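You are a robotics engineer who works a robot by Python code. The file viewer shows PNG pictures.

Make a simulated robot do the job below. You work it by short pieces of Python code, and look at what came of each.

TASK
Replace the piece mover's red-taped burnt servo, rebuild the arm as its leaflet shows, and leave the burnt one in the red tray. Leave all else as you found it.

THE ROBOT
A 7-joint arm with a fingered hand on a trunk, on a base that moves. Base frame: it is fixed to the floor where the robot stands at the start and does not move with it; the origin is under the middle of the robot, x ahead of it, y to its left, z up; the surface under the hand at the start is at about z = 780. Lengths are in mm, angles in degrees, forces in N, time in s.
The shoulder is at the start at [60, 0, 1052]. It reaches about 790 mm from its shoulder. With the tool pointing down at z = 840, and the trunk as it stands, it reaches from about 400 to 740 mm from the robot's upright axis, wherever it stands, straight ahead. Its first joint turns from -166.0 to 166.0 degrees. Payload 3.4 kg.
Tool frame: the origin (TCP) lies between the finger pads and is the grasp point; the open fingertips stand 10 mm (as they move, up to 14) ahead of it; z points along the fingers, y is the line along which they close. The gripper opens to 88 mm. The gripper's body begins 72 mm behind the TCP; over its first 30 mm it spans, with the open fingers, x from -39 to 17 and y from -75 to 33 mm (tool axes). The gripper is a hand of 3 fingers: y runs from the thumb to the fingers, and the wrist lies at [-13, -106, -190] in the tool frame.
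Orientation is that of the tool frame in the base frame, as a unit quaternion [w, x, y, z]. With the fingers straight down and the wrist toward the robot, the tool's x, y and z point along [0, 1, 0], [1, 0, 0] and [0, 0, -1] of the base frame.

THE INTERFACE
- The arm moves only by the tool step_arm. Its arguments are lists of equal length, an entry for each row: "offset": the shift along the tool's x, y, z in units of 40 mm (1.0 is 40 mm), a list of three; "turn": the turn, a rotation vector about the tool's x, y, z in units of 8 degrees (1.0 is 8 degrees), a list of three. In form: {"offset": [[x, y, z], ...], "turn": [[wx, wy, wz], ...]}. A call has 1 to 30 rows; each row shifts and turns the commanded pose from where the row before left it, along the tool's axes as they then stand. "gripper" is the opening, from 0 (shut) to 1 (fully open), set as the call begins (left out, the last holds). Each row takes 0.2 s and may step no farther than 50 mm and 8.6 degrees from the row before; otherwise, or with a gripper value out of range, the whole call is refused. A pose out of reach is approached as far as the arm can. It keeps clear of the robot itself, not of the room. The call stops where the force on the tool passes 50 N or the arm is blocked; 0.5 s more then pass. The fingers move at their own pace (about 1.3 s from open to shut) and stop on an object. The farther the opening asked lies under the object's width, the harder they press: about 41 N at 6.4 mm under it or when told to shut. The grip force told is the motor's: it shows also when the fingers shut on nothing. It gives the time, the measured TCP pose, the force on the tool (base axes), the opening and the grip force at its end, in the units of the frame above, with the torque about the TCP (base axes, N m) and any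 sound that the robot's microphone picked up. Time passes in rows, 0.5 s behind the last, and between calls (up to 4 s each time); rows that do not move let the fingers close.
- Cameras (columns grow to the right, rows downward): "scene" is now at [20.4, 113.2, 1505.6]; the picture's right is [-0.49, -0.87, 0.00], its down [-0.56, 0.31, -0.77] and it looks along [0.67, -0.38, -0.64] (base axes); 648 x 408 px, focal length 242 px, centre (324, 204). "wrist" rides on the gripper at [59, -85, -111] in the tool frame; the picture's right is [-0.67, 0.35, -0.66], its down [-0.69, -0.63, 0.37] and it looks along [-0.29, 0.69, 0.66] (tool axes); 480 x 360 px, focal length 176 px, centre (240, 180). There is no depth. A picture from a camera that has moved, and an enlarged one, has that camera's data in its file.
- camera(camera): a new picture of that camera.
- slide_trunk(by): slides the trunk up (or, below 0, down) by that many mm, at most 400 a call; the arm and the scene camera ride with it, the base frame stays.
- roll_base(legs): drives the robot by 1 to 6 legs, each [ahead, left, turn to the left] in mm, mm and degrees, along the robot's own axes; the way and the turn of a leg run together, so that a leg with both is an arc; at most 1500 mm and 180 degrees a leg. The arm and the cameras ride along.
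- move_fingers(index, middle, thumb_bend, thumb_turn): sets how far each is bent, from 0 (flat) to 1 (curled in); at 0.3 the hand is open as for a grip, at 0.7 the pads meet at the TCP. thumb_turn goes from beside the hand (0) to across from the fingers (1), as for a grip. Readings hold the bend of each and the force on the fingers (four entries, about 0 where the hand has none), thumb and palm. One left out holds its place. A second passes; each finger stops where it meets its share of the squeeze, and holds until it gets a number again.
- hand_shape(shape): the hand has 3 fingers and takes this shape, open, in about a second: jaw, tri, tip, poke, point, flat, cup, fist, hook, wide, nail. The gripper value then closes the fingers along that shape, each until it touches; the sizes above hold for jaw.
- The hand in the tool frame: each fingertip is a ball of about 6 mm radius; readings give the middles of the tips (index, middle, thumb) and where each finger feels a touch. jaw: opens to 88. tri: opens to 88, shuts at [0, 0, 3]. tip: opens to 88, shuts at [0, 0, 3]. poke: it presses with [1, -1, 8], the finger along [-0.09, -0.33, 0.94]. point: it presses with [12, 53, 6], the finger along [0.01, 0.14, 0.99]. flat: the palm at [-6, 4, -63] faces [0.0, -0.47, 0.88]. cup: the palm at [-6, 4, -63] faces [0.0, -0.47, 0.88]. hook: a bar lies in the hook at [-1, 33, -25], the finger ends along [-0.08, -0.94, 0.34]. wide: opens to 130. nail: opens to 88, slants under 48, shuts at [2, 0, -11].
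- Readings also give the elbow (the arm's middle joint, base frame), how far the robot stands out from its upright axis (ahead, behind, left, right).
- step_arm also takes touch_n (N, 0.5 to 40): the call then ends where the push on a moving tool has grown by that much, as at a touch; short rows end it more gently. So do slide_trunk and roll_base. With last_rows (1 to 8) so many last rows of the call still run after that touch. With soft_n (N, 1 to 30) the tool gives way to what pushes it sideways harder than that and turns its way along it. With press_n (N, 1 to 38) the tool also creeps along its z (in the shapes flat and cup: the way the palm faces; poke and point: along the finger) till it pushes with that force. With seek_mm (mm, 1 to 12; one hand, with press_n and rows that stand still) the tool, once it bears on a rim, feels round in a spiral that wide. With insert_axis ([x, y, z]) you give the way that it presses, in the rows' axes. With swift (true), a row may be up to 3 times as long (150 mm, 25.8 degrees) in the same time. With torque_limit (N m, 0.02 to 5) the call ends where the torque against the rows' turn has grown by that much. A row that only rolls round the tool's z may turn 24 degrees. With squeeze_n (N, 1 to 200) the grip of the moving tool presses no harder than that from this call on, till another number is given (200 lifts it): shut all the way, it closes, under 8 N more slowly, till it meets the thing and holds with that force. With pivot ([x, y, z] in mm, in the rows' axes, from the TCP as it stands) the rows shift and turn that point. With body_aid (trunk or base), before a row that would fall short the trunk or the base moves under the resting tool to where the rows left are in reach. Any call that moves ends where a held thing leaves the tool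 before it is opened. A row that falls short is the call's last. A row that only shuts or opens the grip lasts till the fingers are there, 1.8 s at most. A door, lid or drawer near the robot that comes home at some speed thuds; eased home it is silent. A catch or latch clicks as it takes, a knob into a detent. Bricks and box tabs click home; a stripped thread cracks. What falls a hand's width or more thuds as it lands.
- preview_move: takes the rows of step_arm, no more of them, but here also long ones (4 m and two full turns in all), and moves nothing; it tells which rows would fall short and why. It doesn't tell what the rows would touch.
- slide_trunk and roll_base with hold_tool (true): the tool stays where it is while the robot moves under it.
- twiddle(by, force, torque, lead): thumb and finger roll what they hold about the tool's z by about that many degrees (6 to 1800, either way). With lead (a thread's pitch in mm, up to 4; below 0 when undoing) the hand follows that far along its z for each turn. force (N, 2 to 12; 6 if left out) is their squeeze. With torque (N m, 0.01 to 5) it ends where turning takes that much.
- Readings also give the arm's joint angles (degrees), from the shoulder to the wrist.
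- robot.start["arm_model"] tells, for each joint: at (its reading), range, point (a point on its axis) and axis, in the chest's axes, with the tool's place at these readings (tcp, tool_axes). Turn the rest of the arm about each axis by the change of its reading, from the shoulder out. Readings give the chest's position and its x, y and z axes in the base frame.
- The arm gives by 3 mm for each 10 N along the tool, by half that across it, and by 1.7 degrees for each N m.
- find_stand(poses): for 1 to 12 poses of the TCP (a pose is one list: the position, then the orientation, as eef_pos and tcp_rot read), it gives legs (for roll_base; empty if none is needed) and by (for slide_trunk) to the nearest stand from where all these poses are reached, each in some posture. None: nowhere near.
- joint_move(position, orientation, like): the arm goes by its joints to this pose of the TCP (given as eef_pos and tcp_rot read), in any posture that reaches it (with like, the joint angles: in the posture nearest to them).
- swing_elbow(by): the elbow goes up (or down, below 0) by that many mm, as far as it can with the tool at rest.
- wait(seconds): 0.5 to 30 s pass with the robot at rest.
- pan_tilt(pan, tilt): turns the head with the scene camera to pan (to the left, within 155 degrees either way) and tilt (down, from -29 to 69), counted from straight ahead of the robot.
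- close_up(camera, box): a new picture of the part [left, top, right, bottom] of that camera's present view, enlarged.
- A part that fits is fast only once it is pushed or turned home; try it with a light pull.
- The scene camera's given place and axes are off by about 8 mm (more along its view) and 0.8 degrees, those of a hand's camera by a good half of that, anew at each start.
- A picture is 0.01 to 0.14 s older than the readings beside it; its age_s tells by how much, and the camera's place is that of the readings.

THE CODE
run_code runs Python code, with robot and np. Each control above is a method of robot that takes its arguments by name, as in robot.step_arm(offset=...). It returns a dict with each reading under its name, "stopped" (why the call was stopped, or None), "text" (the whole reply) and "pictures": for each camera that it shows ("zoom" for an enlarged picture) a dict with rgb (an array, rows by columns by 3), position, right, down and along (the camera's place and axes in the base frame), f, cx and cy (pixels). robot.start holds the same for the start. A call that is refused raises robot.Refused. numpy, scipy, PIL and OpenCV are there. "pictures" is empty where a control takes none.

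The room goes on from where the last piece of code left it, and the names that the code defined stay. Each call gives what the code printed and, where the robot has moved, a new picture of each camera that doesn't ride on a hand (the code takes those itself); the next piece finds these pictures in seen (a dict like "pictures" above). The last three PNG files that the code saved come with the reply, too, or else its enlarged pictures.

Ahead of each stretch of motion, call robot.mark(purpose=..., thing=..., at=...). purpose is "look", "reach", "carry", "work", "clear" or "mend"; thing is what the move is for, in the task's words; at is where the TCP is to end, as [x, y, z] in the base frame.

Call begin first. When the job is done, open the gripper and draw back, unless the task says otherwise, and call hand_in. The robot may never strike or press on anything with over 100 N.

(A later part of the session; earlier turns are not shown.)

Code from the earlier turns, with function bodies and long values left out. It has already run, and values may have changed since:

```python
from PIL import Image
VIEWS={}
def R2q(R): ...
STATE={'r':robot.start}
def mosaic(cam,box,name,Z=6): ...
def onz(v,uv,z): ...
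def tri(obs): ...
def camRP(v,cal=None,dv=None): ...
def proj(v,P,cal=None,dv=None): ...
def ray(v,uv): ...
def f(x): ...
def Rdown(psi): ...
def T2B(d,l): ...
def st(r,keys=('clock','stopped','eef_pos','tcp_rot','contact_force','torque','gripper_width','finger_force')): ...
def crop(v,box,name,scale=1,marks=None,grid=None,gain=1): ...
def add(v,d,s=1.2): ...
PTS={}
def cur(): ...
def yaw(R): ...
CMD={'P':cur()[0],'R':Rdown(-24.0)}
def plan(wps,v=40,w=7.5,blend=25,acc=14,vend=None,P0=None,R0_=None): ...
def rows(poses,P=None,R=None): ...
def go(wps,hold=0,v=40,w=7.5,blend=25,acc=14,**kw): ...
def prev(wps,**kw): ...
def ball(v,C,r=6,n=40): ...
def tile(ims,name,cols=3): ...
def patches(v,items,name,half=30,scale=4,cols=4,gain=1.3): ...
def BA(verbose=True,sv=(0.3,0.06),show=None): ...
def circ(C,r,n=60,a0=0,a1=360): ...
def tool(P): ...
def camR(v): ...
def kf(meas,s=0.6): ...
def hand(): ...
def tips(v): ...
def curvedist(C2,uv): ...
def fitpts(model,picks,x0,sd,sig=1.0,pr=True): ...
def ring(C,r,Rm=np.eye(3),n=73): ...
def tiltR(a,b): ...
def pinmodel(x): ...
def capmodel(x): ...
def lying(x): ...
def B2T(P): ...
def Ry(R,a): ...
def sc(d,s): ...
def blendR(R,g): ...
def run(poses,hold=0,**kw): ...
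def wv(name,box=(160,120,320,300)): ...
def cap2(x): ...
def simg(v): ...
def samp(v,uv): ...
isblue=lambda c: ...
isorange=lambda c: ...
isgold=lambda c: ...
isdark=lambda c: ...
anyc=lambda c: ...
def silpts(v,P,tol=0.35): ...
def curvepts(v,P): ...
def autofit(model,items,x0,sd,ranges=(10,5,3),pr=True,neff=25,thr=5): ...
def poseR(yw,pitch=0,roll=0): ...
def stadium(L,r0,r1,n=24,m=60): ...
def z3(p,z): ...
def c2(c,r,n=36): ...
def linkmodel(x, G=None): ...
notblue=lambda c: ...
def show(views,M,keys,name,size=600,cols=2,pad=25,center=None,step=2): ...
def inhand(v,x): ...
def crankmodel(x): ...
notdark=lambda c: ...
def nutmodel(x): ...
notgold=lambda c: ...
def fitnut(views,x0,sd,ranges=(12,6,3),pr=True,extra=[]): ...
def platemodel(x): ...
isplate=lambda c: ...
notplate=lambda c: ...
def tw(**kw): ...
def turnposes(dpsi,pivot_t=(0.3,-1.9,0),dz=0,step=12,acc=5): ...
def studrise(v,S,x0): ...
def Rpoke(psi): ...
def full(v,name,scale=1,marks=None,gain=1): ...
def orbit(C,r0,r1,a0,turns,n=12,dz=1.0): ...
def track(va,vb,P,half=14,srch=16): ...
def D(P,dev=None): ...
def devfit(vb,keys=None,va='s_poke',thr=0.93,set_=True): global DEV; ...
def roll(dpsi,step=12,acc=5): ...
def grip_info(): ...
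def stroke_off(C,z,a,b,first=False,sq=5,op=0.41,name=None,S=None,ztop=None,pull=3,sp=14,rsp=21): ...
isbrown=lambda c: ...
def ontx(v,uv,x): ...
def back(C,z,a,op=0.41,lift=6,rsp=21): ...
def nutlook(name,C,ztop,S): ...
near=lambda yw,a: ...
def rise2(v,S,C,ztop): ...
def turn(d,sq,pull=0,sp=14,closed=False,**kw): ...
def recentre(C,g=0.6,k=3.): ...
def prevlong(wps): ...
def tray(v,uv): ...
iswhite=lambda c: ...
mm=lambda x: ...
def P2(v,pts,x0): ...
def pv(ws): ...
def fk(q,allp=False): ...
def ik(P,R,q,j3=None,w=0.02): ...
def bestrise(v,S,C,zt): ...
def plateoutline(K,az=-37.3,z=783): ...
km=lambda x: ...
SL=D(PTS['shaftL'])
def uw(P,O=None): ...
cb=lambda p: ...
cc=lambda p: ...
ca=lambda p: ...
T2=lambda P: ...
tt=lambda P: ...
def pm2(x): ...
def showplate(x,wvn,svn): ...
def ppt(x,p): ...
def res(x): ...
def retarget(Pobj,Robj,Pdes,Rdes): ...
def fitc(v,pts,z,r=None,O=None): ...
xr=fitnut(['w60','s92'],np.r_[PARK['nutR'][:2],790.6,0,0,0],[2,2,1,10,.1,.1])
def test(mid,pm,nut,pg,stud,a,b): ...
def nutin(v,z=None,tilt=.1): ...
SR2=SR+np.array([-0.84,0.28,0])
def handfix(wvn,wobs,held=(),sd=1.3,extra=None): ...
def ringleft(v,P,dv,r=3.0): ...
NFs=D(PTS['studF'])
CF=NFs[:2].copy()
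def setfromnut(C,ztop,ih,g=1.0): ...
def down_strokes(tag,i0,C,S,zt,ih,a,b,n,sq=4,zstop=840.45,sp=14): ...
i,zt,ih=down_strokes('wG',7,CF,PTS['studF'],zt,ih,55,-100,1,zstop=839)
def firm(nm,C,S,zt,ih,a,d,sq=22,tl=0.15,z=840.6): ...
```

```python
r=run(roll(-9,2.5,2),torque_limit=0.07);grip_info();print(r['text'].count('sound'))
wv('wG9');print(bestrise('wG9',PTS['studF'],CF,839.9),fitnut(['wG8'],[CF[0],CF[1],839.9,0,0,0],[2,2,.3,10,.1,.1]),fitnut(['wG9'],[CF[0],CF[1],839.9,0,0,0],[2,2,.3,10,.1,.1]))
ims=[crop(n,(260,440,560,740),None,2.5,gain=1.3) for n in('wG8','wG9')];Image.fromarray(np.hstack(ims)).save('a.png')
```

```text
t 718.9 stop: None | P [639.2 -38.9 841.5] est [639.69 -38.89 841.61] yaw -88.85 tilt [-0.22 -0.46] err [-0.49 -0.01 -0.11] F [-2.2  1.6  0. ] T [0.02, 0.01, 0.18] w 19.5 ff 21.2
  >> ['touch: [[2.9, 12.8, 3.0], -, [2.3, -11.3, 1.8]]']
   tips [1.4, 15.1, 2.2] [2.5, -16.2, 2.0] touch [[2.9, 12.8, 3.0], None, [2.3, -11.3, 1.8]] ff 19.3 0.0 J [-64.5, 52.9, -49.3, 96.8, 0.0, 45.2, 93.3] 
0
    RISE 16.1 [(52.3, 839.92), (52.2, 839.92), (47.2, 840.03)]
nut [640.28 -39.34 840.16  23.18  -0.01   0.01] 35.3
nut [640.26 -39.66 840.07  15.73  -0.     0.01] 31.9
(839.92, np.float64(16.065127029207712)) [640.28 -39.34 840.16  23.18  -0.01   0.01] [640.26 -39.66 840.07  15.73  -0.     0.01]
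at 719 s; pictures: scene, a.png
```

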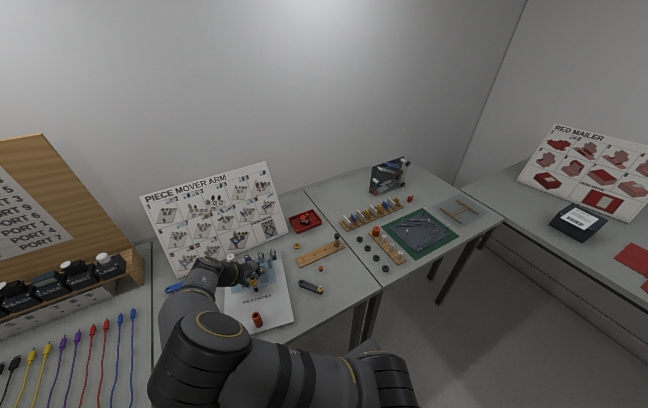

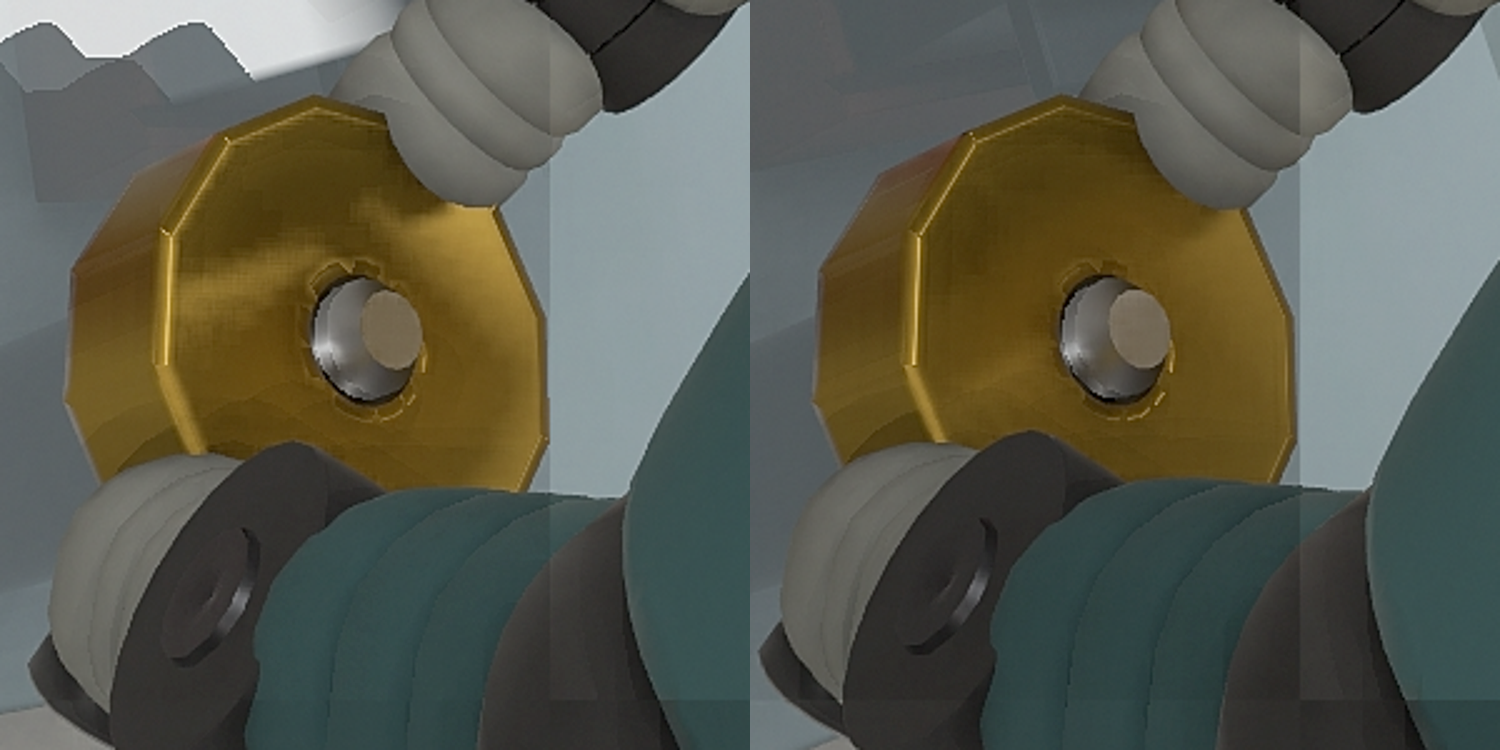

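```python
r=run(roll(-8,2.5,2),torque_limit=0.06);grip_info();print(r['text'].count('sound'))
wv('wG10');print(bestrise('wG10',PTS['studF'],CF,839.9))
P0=CMD['P'].copy();NRs=D(PTS['studR'])
for pm in (-70,-50):
  for pg in (-50,-20,10):
    ws=[(np.r_[P0[:2],872],CMD['R']),(np.array([650,-170,872.]),Rdown(pm)),(np.r_[xr[:2],840],Rdown(pg)),(np.r_[xr[:2],791],Rdown(pg)),(np.r_[xr[:2],860],Rdown(pg)),(np.r_[NRs[:2],868],Rdown(70)),(np.r_[NRs[:2],844],Rdown(70))]+[(np.r_[NRs[:2],843],Rdown(p)) for p in [-20,-110,-20,70,-20,-110]]
    print(pm,pg,pv(ws)[:75])
```

```text
t 720.3 stop: None | P [639.2 -38.9 841.5] est [639.52 -38.89 841.57] yaw -96.77 tilt [-0.13 -0.22] err [-0.49 -0.01 -0.11] F [-1.3  1.6  1.1] T [0.01, 0.02, 0.19] w 19.5 ff 21.7
  >> ['touch: [[2.6, 13.0, 3.5], -, [4.3, -11.9, 2.5]]']
   tips [1.4, 15.1, 2.2] [2.5, -16.2, 2.0] touch [[2.6, 13.0, 3.5], None, [4.3, -11.9, 2.5]] ff 18.9 0.1 J [-63.0, 55.3, -49.4, 92.4, 2.6, 51.9, 97.9] 
0
    RISE 5.9 [(52.2, 839.96), (52.2, 839.96), (4.4, 841.31)]
(839.96, np.float64(5.857127992416926))
-70 -50 every row is in reach
-70 -20 every row is in reach
-70 10 every row is in reach
-50 -50 every row is in reach
-50 -20 every row is in reach
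-50 10 every row is in reach
at 720 s; pictures: scene, 1846_zoom.png, 1847_zoom.png, 1848_zoom.png
```

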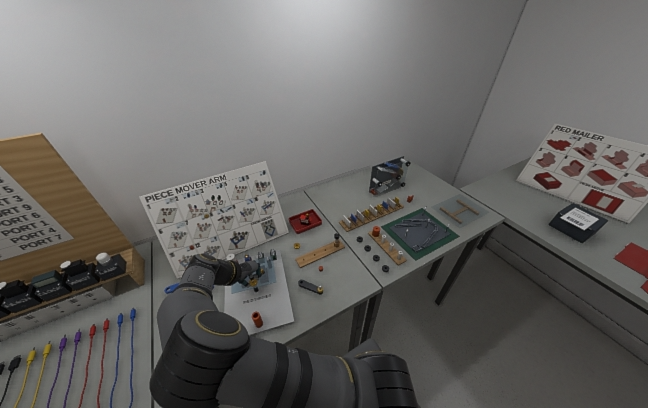

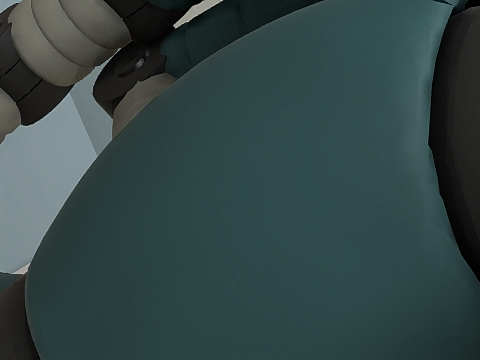

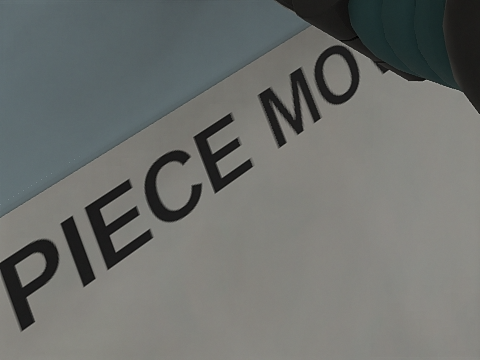

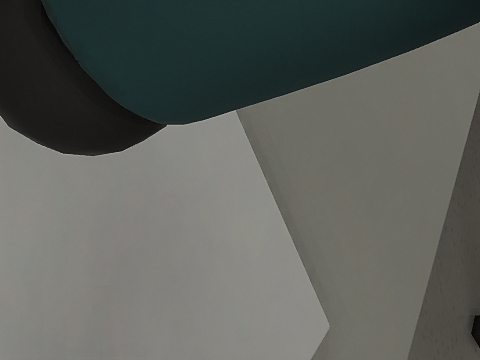

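```python
ps=roll(-22,2.5,2);t=pv(ps);print(t);assert 'every' in t
r=run(ps,torque_limit=0.08);grip_info();print(r['text'].count('sound'))
wv('wG11');print(bestrise('wG11',PTS['studF'],CF,839.9))
for n in ('wG8a','wG8','wG9','wG10','wG11'):
    x=fitnut([n],[CF[0],CF[1],839.9,0,0,0],[2,2,.3,10,.1,.1],pr=False);ps_=yaw(VIEWS[n]['R']);print(n,round(ps_,1),round(x[3]%30,1),round((x[3]-ps_)%30,1),VIEWS[n]['state']['torque'])
ims=[crop(n,(260,440,560,740),None,2.5,gain=1.3) for n in('wG10','wG11')];Image.fromarray(np.hstack(ims)).save('a.png')
```

```text
every row is in reach
t 723.1 stop: None | P [639.3 -38.8 841.5] est [639.38 -39.25 841.28] yaw -118.85 tilt [-0.25 -0.05] err [-0.08  0.45  0.22] F [1.9 0.9 1.7] T [-0.01, -0.03, 0.25] w 19.6 ff 21.9
  >> ['touch: [[2.5, 12.3, 3.1], -, [1.3, -11.4, 2.3]]']
   tips [1.4, 15.1, 2.2] [0.4, -16.3, 2.0] touch [[2.5, 12.3, 3.1], None, [1.3, -11.4, 2.3]] ff 21.6 0.0 J [-56.8, 61.9, -49.1, 78.6, 9.5, 70.4, 111.2] 
0
    RISE 23.3 [(41.7, 839.82), (41.5, 839.83), (41.9, 839.83)]
(839.83, np.float64(23.305421949311288))
wG8a -5.2 29.1 4.4 [0.0, -0.01, -0.03]
wG8 -80.1 23.2 13.3 [-0.03, -0.01, 0.14]
wG9 -88.8 15.7 14.5 [0.02, 0.01, 0.18]
wG10 -96.9 7.4 14.3 [0.01, 0.02, 0.19]
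wG11 -118.9 23.9 22.8 [-0.01, -0.03, 0.25]
at 723 s; pictures: scene, a.png
```

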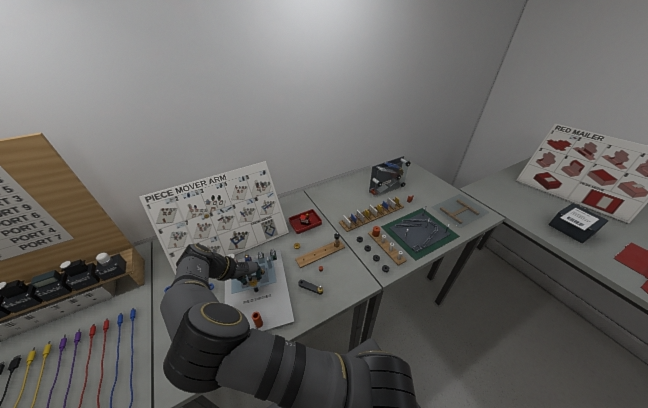

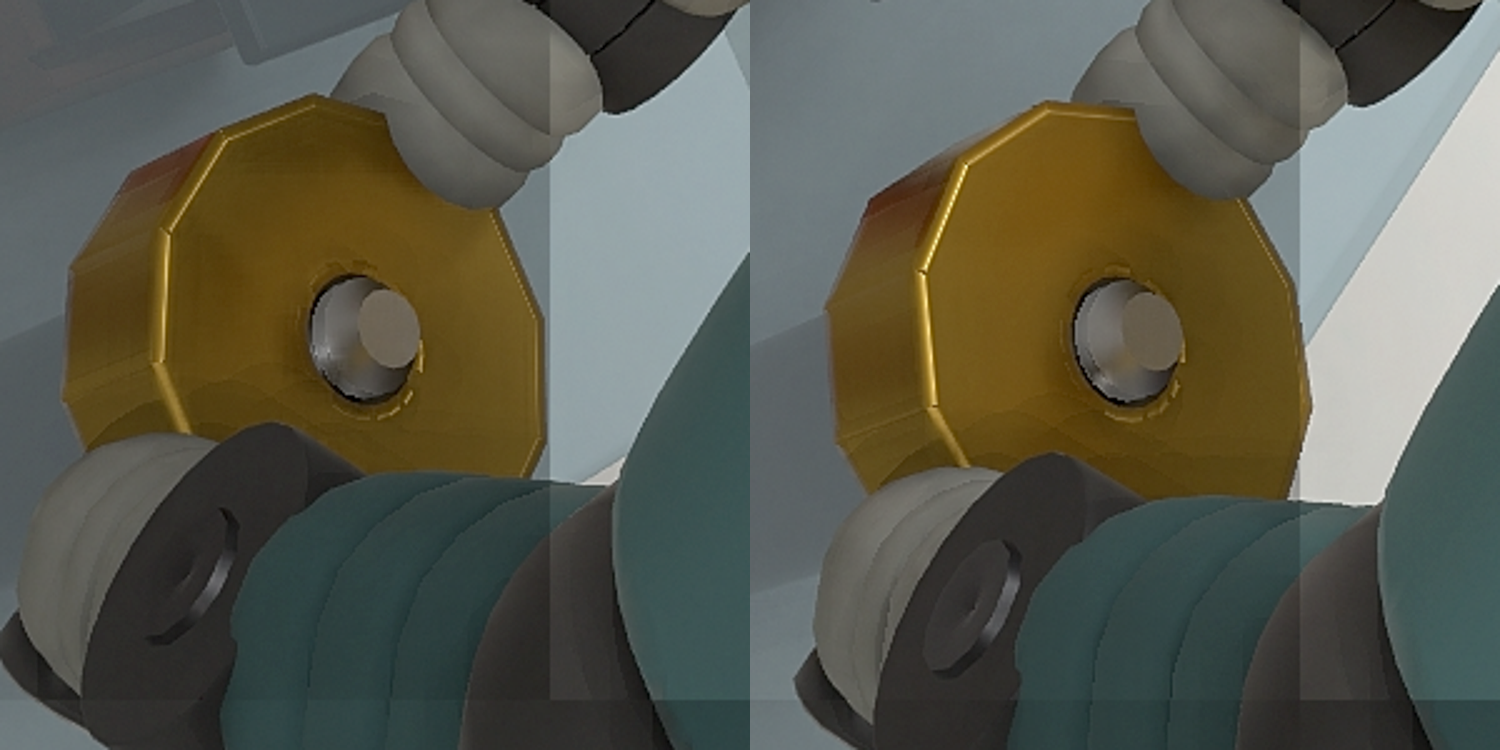

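```python
robot.mark(purpose='clear',thing='front thumb nut',at=[float(CF[0]),float(CF[1]),870])
r=run([],hold=1,gripper=0.41);wv('wG12');print(bestrise('wG12',PTS['studF'],CF,839.9))
P0=CMD['P'].copy();CMD['var']=0.6**2;Rg=Rdown(-26);Pg=np.r_[xr[:2],791.1]
wps=[(np.r_[P0[:2],872],None),(np.array([650,-170,872.]),Rdown(-62)),(np.r_[Pg[:2],850],Rg),(np.r_[Pg[:2],808],Rg)]
ps=plan(wps,v=42,w=8.2,acc=11,blend=[10,40,18]);t=pv(ps+[(Pg,Rg),(Pg+[0,0,70],Rg),(np.r_[NRs[:2],868],Rdown(70))]+[(np.r_[NRs[:2],843],Rdown(p)) for p in [70,-20,-110,-20,70,-20,-110]]);print(len(ps),t);assert 'every' in t
robot.mark(purpose='reach',thing='right rear thumb nut',at=list(map(float,Pg)))
r=run(ps)
wv('w97');x=fitnut(['w97'],np.r_[xr[:2],790.35,0,0,0],[2,2,.15,10,.1,.1]);full('w97','a.png',marks=[proj('w97',nutmodel(x)['top'])])
s=mosaic('scene',[160,220,376,356],'s97');devfit('s97')
```

```text
t 724.8 stop: None | P [640.6 -38.6 840.7] est [639.64 -39.11 841.16] yaw -119.43 tilt [-0.17 -0.19] err [ 1.22  0.65 -0.58] F [0.44 0.36 0.5 ] T [0.05, -0.03, 0.0] w 36.2 ff 0.0
    RISE 24.3 [(36.2, 839.84), (35.5, 839.84), (3.0, 841.19)]
(839.84, np.float64(24.306212516293773))
17 every row is in reach
t 728.7 stop: None | P [ 656.3 -260.9  808.4] est [ 656.37 -260.69  808.31] yaw -25.99 tilt [-0.16  0.04] err [-0.28 -0.92  0.4 ] F [0.3 0.1 0.3] T [-0.01, -0.01, -0.02] w 36.2 ff 0.1
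nut [ 655.9  -258.72  790.36    9.23   -0.     -0.  ] 34.9
dev [-1.14 -1.38 -0.49] fixed off [ 0.16 -0.01  0.  ] 4 {'bBL': np.float64(0.01), 'bFL': np.float64(0.06), 'bFR': np.float64(0.05), 'motor': np.float64(0.18), 'post': np.float64(0.05), 'txt2': np.float64(0.09), 'studF': np.float64(0.13), 'shaftL': np.float64(0.09)}
at 729 s; pictures: scene, a.png
```

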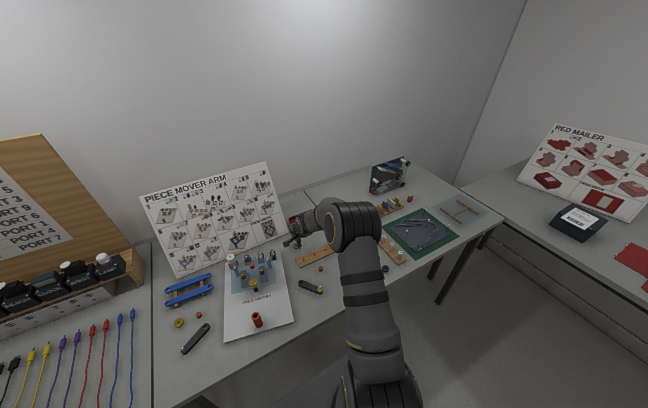

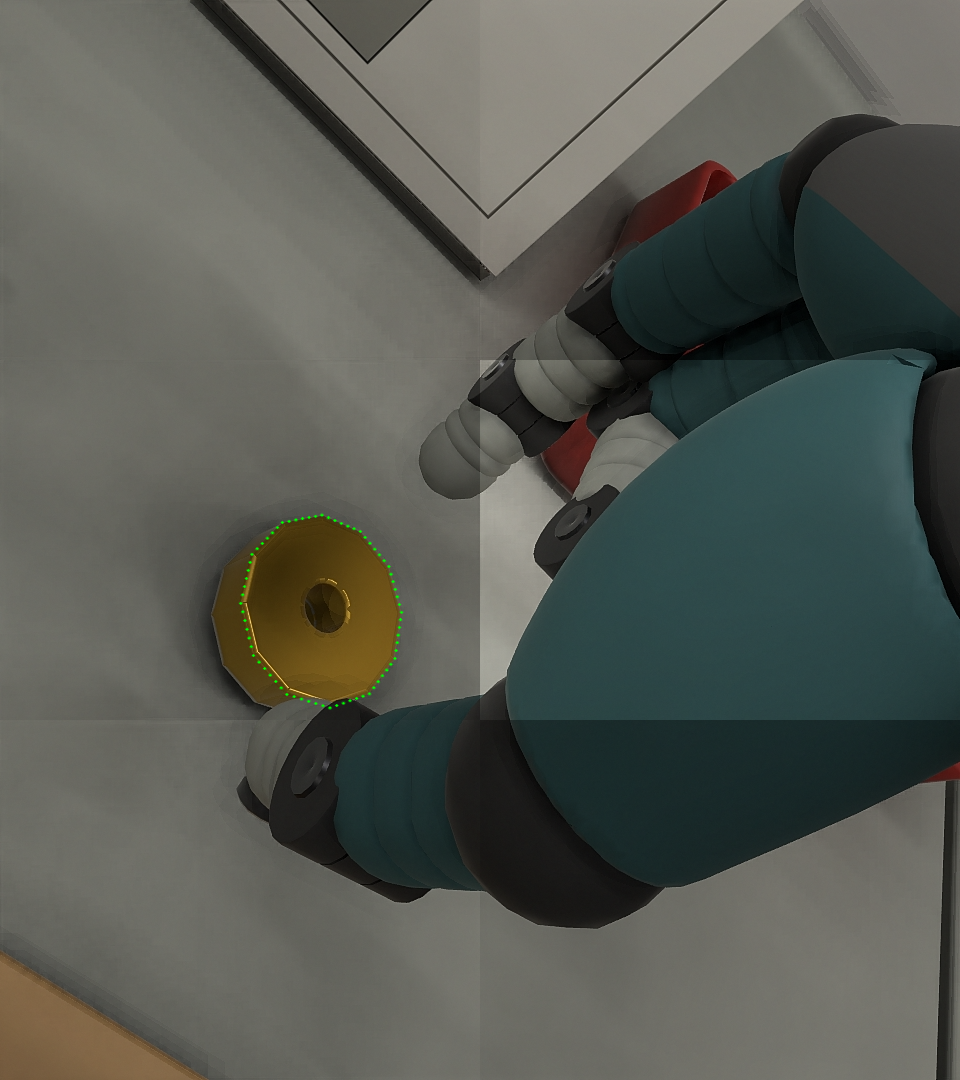

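```python
import inspect
Rg=Rdown(-26)
print(yaw(CMD['R']))
Pg=np.r_[x[:2],791.1]-Rg@[0,-0.8,0]
robot.mark(purpose='reach',thing='right rear thumb nut',at=Pg.tolist())
r=go([(Pg,Rg)],v=9,acc=5,touch_n=3)
r=run([],hold=3,gripper=0,squeeze_n=3.6);grip_info()
wv('w98');xx,ih=nutin('w98',790.35);print(ih)
q=proj('w98',xx[:3]);crop('w98',(q[0]-160,q[1]-160,q[0]+160,q[1]+160),'a.png',2.5,gain=1.3)
```

```text
-25.9957014720487
t 730.0 stop: None | P [ 657.4 -259.8  791.1] est [ 656.86 -259.3   791.1 ] yaw -25.99 tilt [-0.16  0.04] err [ 0.78 -0.73  0.  ] F [-0.2 -0.1 -0.2] T [0.04, -0.01, 0.03] w 36.2 ff 0.0
t 731.4 stop: None | P [ 657.4 -259.7  790.8] est [ 656.99 -259.4   791.03] yaw -25.99 tilt [-0.16  0.04] err [ 0.54 -0.4  -0.3 ] F [ 0.31  0.14 -0.02] T [0.04, -0.03, 0.02] w 20.3 ff 3.7
  >> ['touch: [[-0.9, 12.0, 3.7], -, [0.7, -13.3, 3.5]]']
   tips [-0.1, 16.5, 4.3] [0.5, -18.9, 3.2] touch [[-0.9, 12.0, 3.7], None, [0.7, -13.3, 3.5]] ff 3.7 0.0 J [22.7, 51.3, 13.3, 89.1, -14.9, 4.6, -1.0] 
nut [ 655.56 -259.86  790.32    7.8     0.02    0.01] 21.6
[-1.12 -0.95  0.89]
at 731 s; pictures: scene, a.png
```

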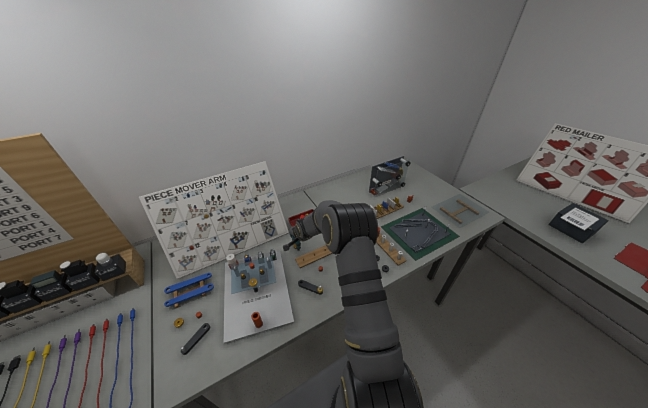

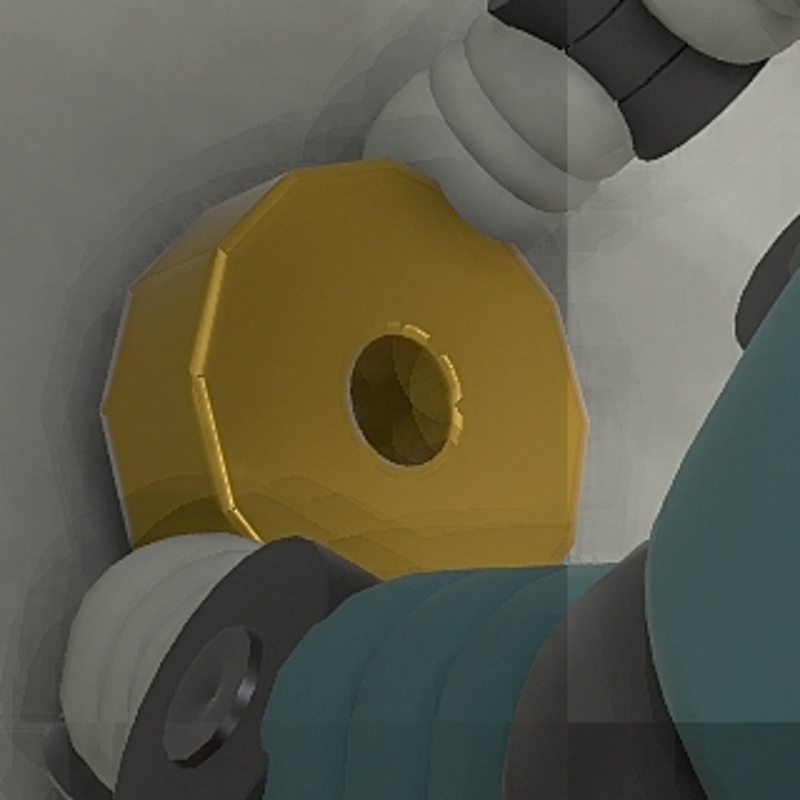

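```python
R70=Rdown(70)
Ph=np.r_[NRs[:2],860.5]-R70@np.r_[ih[:2],0]
P0=CMD['P'].copy()
ps=plan([(P0+[0,0,44],Rg),((P0*.35+Ph*.65)*[1,1,0]+[0,0,872],Rdown(45)),(Ph*[1,1,0]+[0,0,872],R70),(Ph,R70)],v=36,w=7.5,blend=[25,20,8],acc=10)
print(len(ps),pv(ps[:30]))
robot.mark(purpose='carry',thing='right rear thumb nut',at=(Ph-[0,0,16]).tolist())
assert 'every' in pv(ps[:30])
r=run(ps,hold=1);grip_info()
wv('w99');xx,ih=nutin('w99');print(ih)
mosaic('scene',[216,220,324,288],'s99')
full('w99','a.png',1,marks=[proj('w99',np.r_[NRs[:2],828.3]),(proj('w99',np.r_[NRs[:2],838]),(255,0,0))],gain=1.3)
full('s99','b.png',1.5,marks=[proj('s99',xx[:3])],gain=1.3)
```

```text
18 every row is in reach
t 735.5 stop: None | P [ 669.5 -129.   860.6] est [ 669.1  -129.11  860.56] yaw 69.85 tilt [0.36 0.05] err [0.91 0.26 0.1 ] F [-0.1 -0.7 -0.3] T [-0.02, 0.0, 0.0] w 19.9 ff 3.9
  >> ['touch: [[-2.0, 12.4, 4.1], -, [1.3, -12.9, 2.9]]']
   tips [-0.1, 16.5, 4.3] [0.5, -18.9, 3.2] touch [[-2.0, 12.4, 4.1], None, [1.3, -12.9, 2.9]] ff 3.7 0.0 J [37.3, 74.8, 64.1, 60.8, -24.9, 71.1, -88.4] 
nut [ 670.51 -130.11  859.11   12.64   -0.      0.01] 41.9
[-1.05 -0.82  1.26]
at 736 s; pictures: scene, a.png, b.png
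```

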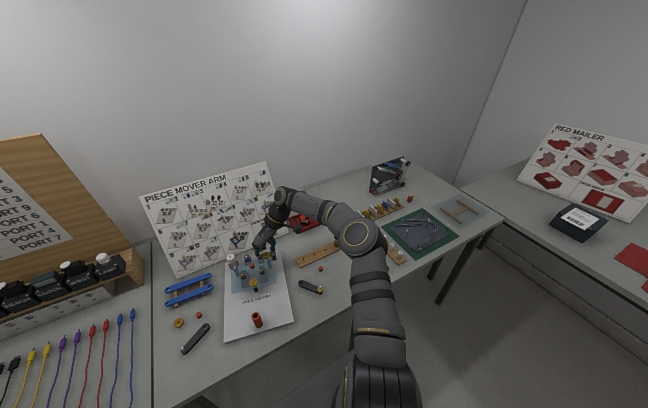

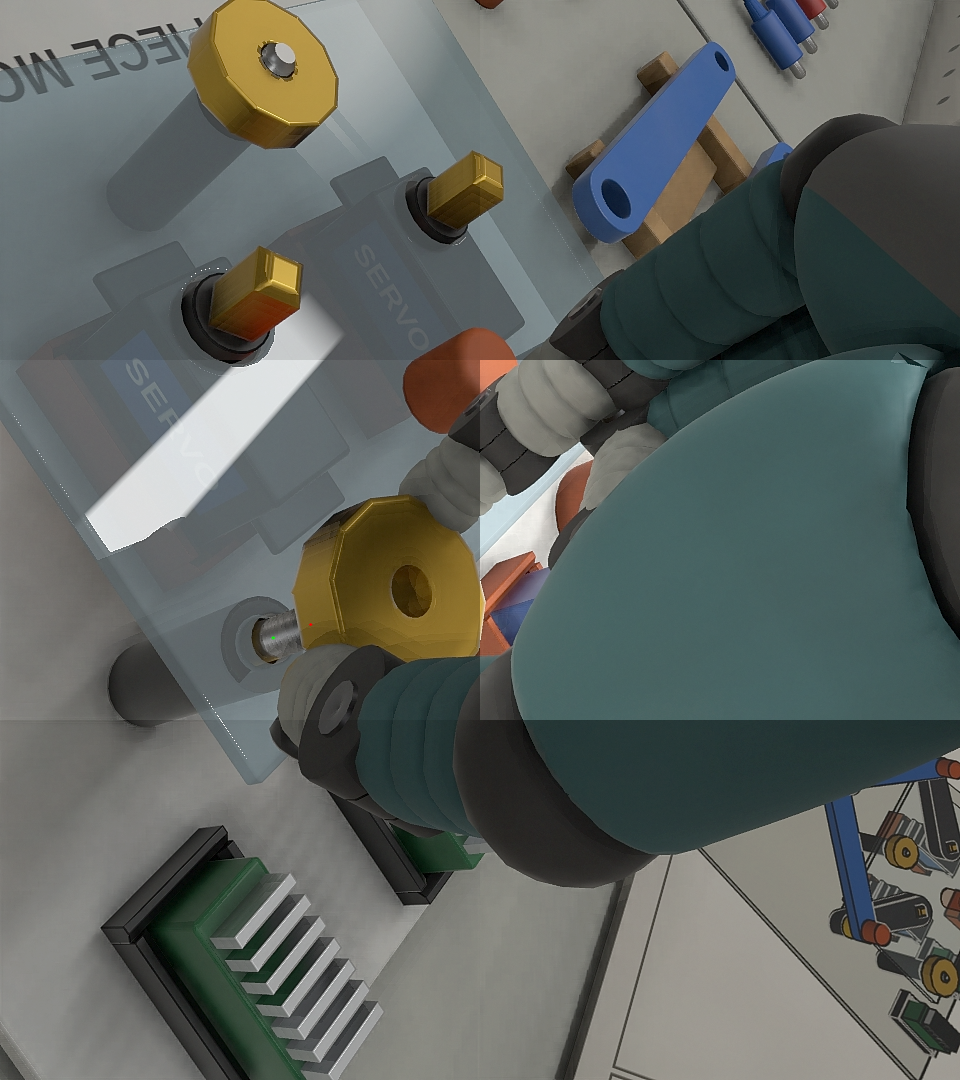

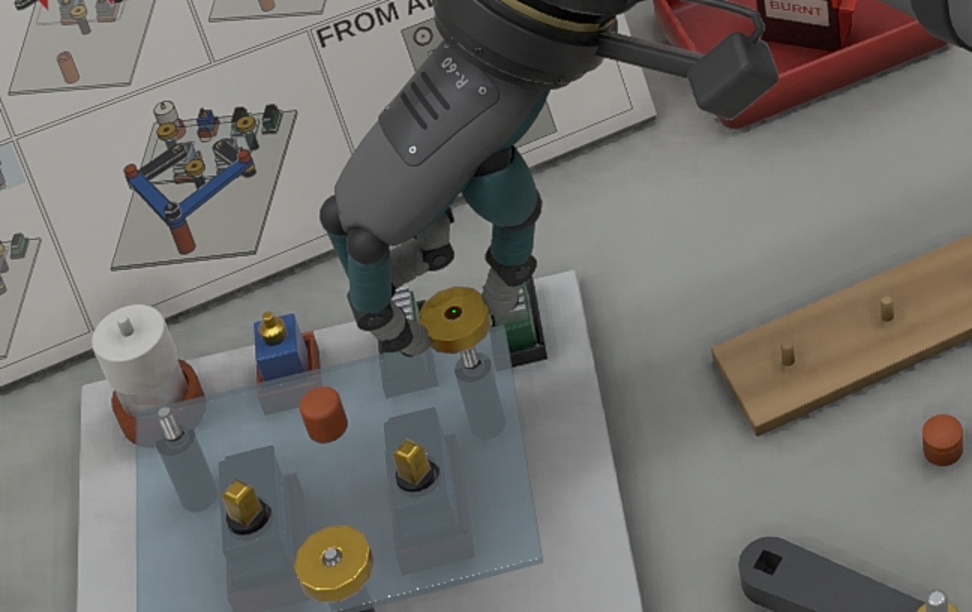

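```python
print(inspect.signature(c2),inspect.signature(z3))
def circ(C,z,r,n=24):
    a=np.linspace(0,2*np.pi,n,endpoint=False);return np.c_[C[0]+r*np.cos(a),C[1]+r*np.sin(a),np.full(n,z)]
q=proj('w99',np.r_[NRs[:2],828.3])
A=crop('w99',(q[0]-80,q[1]-80,q[0]+80,q[1]+80),None,4,marks=[proj('w99',circ(NRs,828.3,3)),(proj('w99',circ(NRs,828.3,4)),(255,0,0))],gain=1.5,grid=20)
q=proj('w99',np.r_[NFs[:2],840])
B=crop('w99',(q[0]-80,max(0,q[1]-80),q[0]+80,max(0,q[1]-80)+160),None,4,marks=[proj('w99',circ(NFs,839.84,3.6)),(proj('w99',circ(NFs,839.84,14.5)),(255,0,0))],gain=1.5,grid=20)
q=proj('w99',np.r_[SR2[:2],837])
C_=crop('w99',(q[0]-80,q[1]-80,q[0]+80,q[1]+80),None,4,marks=[proj('w99',np.r_[SR2[:2],844.3]),(proj('w99',circ(SR2,829.3,7)),(255,0,0))],gain=1.5,grid=20)
q=proj('w99',np.r_[SL[:2],837])
E=crop('w99',(q[0]-80,q[1]-80,q[0]+80,q[1]+80),None,4,marks=[proj('w99',np.r_[SL[:2],844.3]),(proj('w99',circ(SL,829.3,7)),(255,0,0))],gain=1.5,grid=20)
Image.fromarray(np.vstack([np.hstack([A,B]),np.hstack([C_,E])])).save('a.png')
q=proj('s99',xx[:3]);crop('s99',(q[0]-50,q[1]-40,q[0]+50,q[1]+60),'b.png',8,marks=[q,(proj('s99',circ(xx,xx[2],14.7)),(255,0,0)),(proj('s99',circ(NRs,828.3,3)),(0,255,255))],gain=1.3,grid=10)
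print(NRs,NFs,SR2,SL,PTS['studR'])
```

```text
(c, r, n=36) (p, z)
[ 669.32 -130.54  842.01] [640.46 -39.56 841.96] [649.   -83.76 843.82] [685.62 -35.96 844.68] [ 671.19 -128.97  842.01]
at 736 s; pictures: a.png, b.png
```

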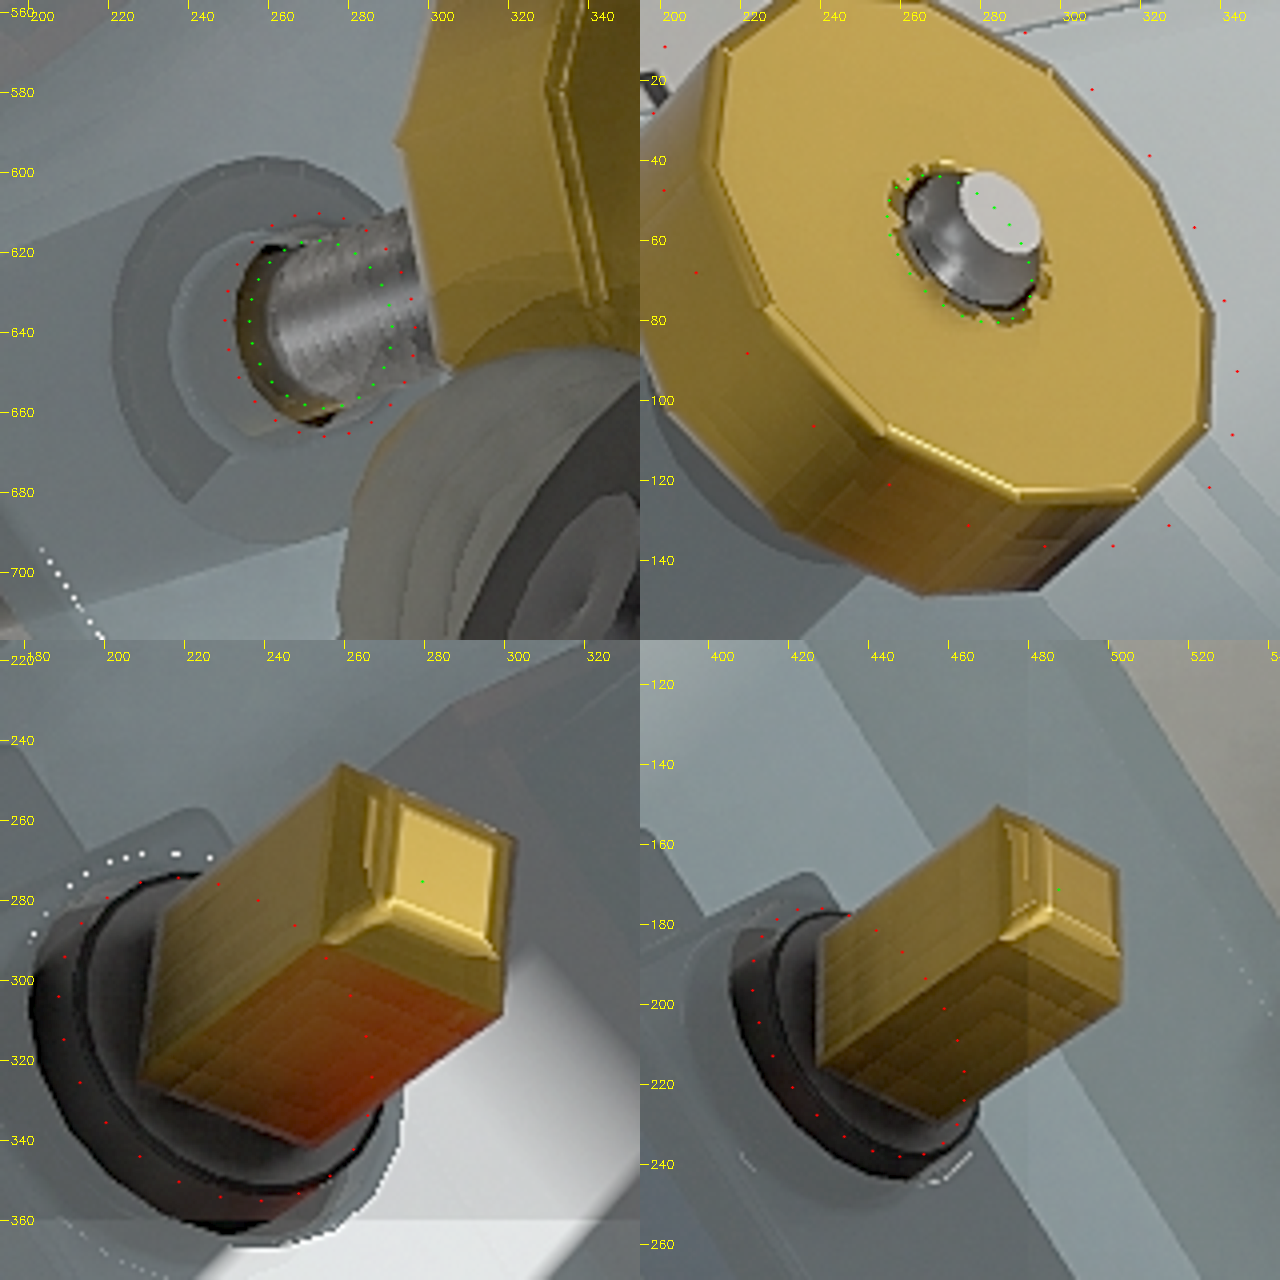

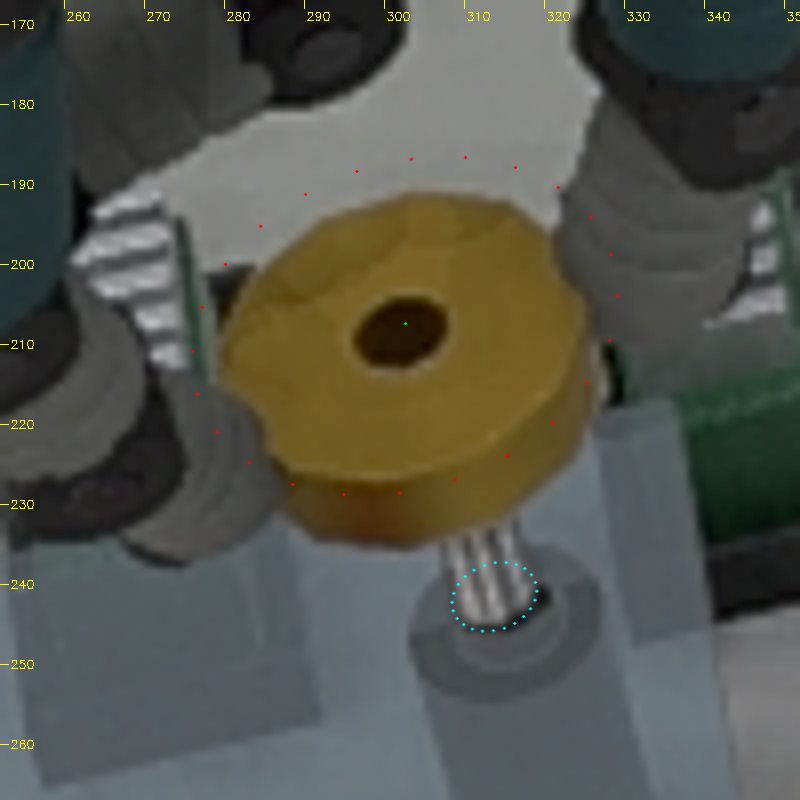

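```python
print(proj('w99',np.r_[NRs[:2],828.3]),proj('w99',np.r_[NFs[:2],842]))
d=handfix('w99',[(np.r_[NFs[:2],842.0],np.array([285,53.])),(np.r_[SR2[:2],844.3],np.array([286,273.5])),(np.r_[SL[:2],844.3],np.array([493.5,171.5])),(np.r_[NRs[:2],828.3],np.array([276.8,638.]))],[(xx[:3],'s99',np.array([302,208.5]))])
print(xx[:3]+d[:3],NRs)
```

```text
[273.43 637.98] [281.9   55.32]
fix [ 0.17  0.29 -0.88 -0.07  0.08  0.09] [ 0.8  0.2 -1.3  0.4 -0.7 -0.9  0.5  0.3  0.7  0.3  0.1  0.2 -0.7 -0.6  0.7  0.7]
[ 670.68 -129.82  858.23] [ 669.32 -130.54  842.01]
at 736 s; pictures: none, as the robot has not moved
```

```python
CMD['P']=CMD['P']+d[:3];CMD['var']=0.15**2
Pn=xx[:3]+d[:3];dl=np.r_[NRs[:2],843.8]-Pn;P0=CMD['P'].copy();print(dl)
ps=[(P0+dl*[min(1,f*2.2),min(1,f*2.2),f],R70) for f in (.15,.33,.5,.65,.8,.92,1)]
r=run(ps,hold=1,touch_n=2);grip_info()
wv('w100');xx,ih=nutin('w100');print(ih, bestrise('w100',PTS['studR'],NRs,843.8))
q=proj('w100',np.r_[NRs[:2],842]);crop('w100',(q[0]-180,q[1]-130,q[0]+130,q[1]+130),'a.png',3,gain=1.3)
```

```text
[ -1.37  -0.72 -14.43]
t 737.4 stop: None | P [ 667.1 -130.6  846.5] est [ 668.5  -129.5   845.16] yaw 69.85 tilt [0.36 0.05] err [-1.51 -1.19  1.44] F [ 0.5  0.1 -1.4] T [-0.03, -0.01, -0.05] w 19.8 ff 3.1
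  >> ['touch: [[-0.2, 12.0, 3.7], -, [2.0, -13.0, 3.0]]']
   tips [-0.1, 16.5, 4.3] [0.5, -18.9, 3.2] touch [[-0.2, 12.0, 3.7], None, [2.0, -13.0, 3.0]] ff 3.5 0.0 J [37.4, 76.0, 63.4, 61.1, -25.3, 69.8, -89.2] 
nut [ 668.9  -130.88  844.04   13.27    0.      0.01] 37.4
    RISE 12.8 [(54.5, 843.64), (54.5, 843.65), (51.6, 843.74)]
[-0.88 -1.19  1.13] (843.65, np.float64(12.83454957962546))
at 737 s; pictures: scene, a.png
```

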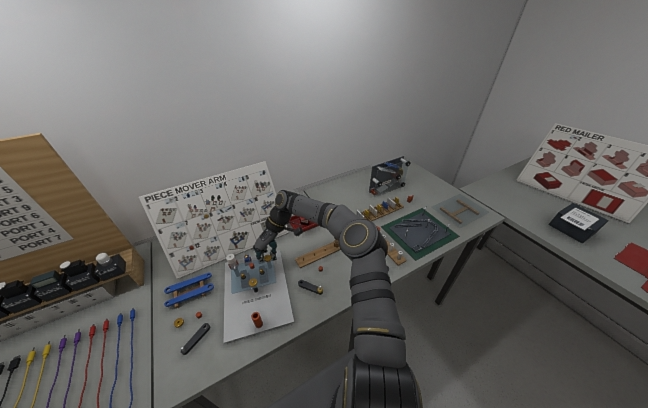

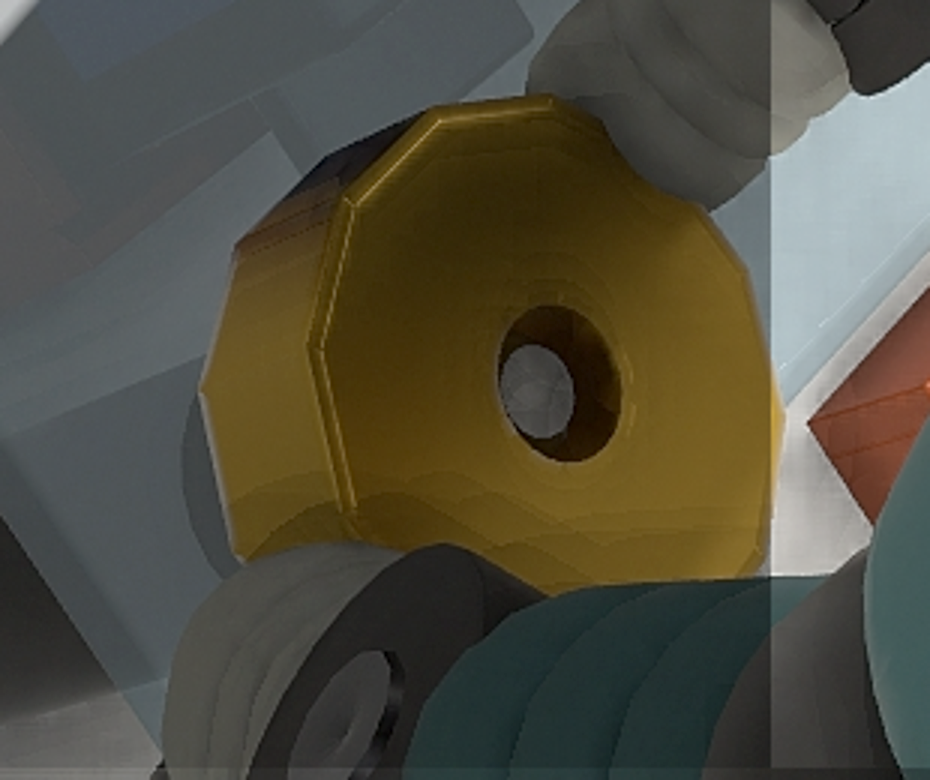

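```python
robot.mark(purpose='work',thing='right rear thumb nut',at=[NRs[0],NRs[1],841])
setfromnut(NRs,843.7,ih)
ps=turnposes(-178,pivot_t=(ih[0],ih[1],0),dz=-1.0,step=8.4)
print(len(ps),pv(ps))
assert 'every' in pv(ps)
r=run(ps,torque_limit=0.3);grip_info()
wv('w101');zt,yw=bestrise('w101',PTS['studR'],NRs,843.3);xx,ih=nutin('w101');print(ih)
q=proj('w101',np.r_[NRs[:2],842]);crop('w101',(q[0]-180,q[1]-130,q[0]+130,q[1]+130),'a.png',3,gain=1.3)
```

```text
23 every row is in reach
t 742.5 stop: None | P [ 668.4 -132.5  846.6] est [ 669.39 -132.1   844.62] yaw -107.95 tilt [ 0.11 -0.02] err [-1.38 -0.56  2.77] F [2.1 0.7 0.1] T [0.0, 0.0, 0.02] w 19.7 ff 3.6
  >> ['touch: [[-0.6, 11.0, 3.1], -, [1.3, -14.3, 3.3]]']
   tips [0.1, 15.0, 2.8] [-0.1, -18.5, 3.6] touch [[-0.6, 11.0, 3.1], None, [1.3, -14.3, 3.3]] ff 3.4 0.0 J [-49.3, 68.6, -58.7, 73.9, 18.4, 62.0, 88.9] 
    RISE 18.1 [(79.5, 843.22), (79.4, 843.22), (24.3, 843.81)]
nut [ 671.06 -129.91  843.14   18.49   -0.     -0.01] 41.4
[ 1.07 -2.52  1.78]
at 742 s; pictures: scene, a.png
```

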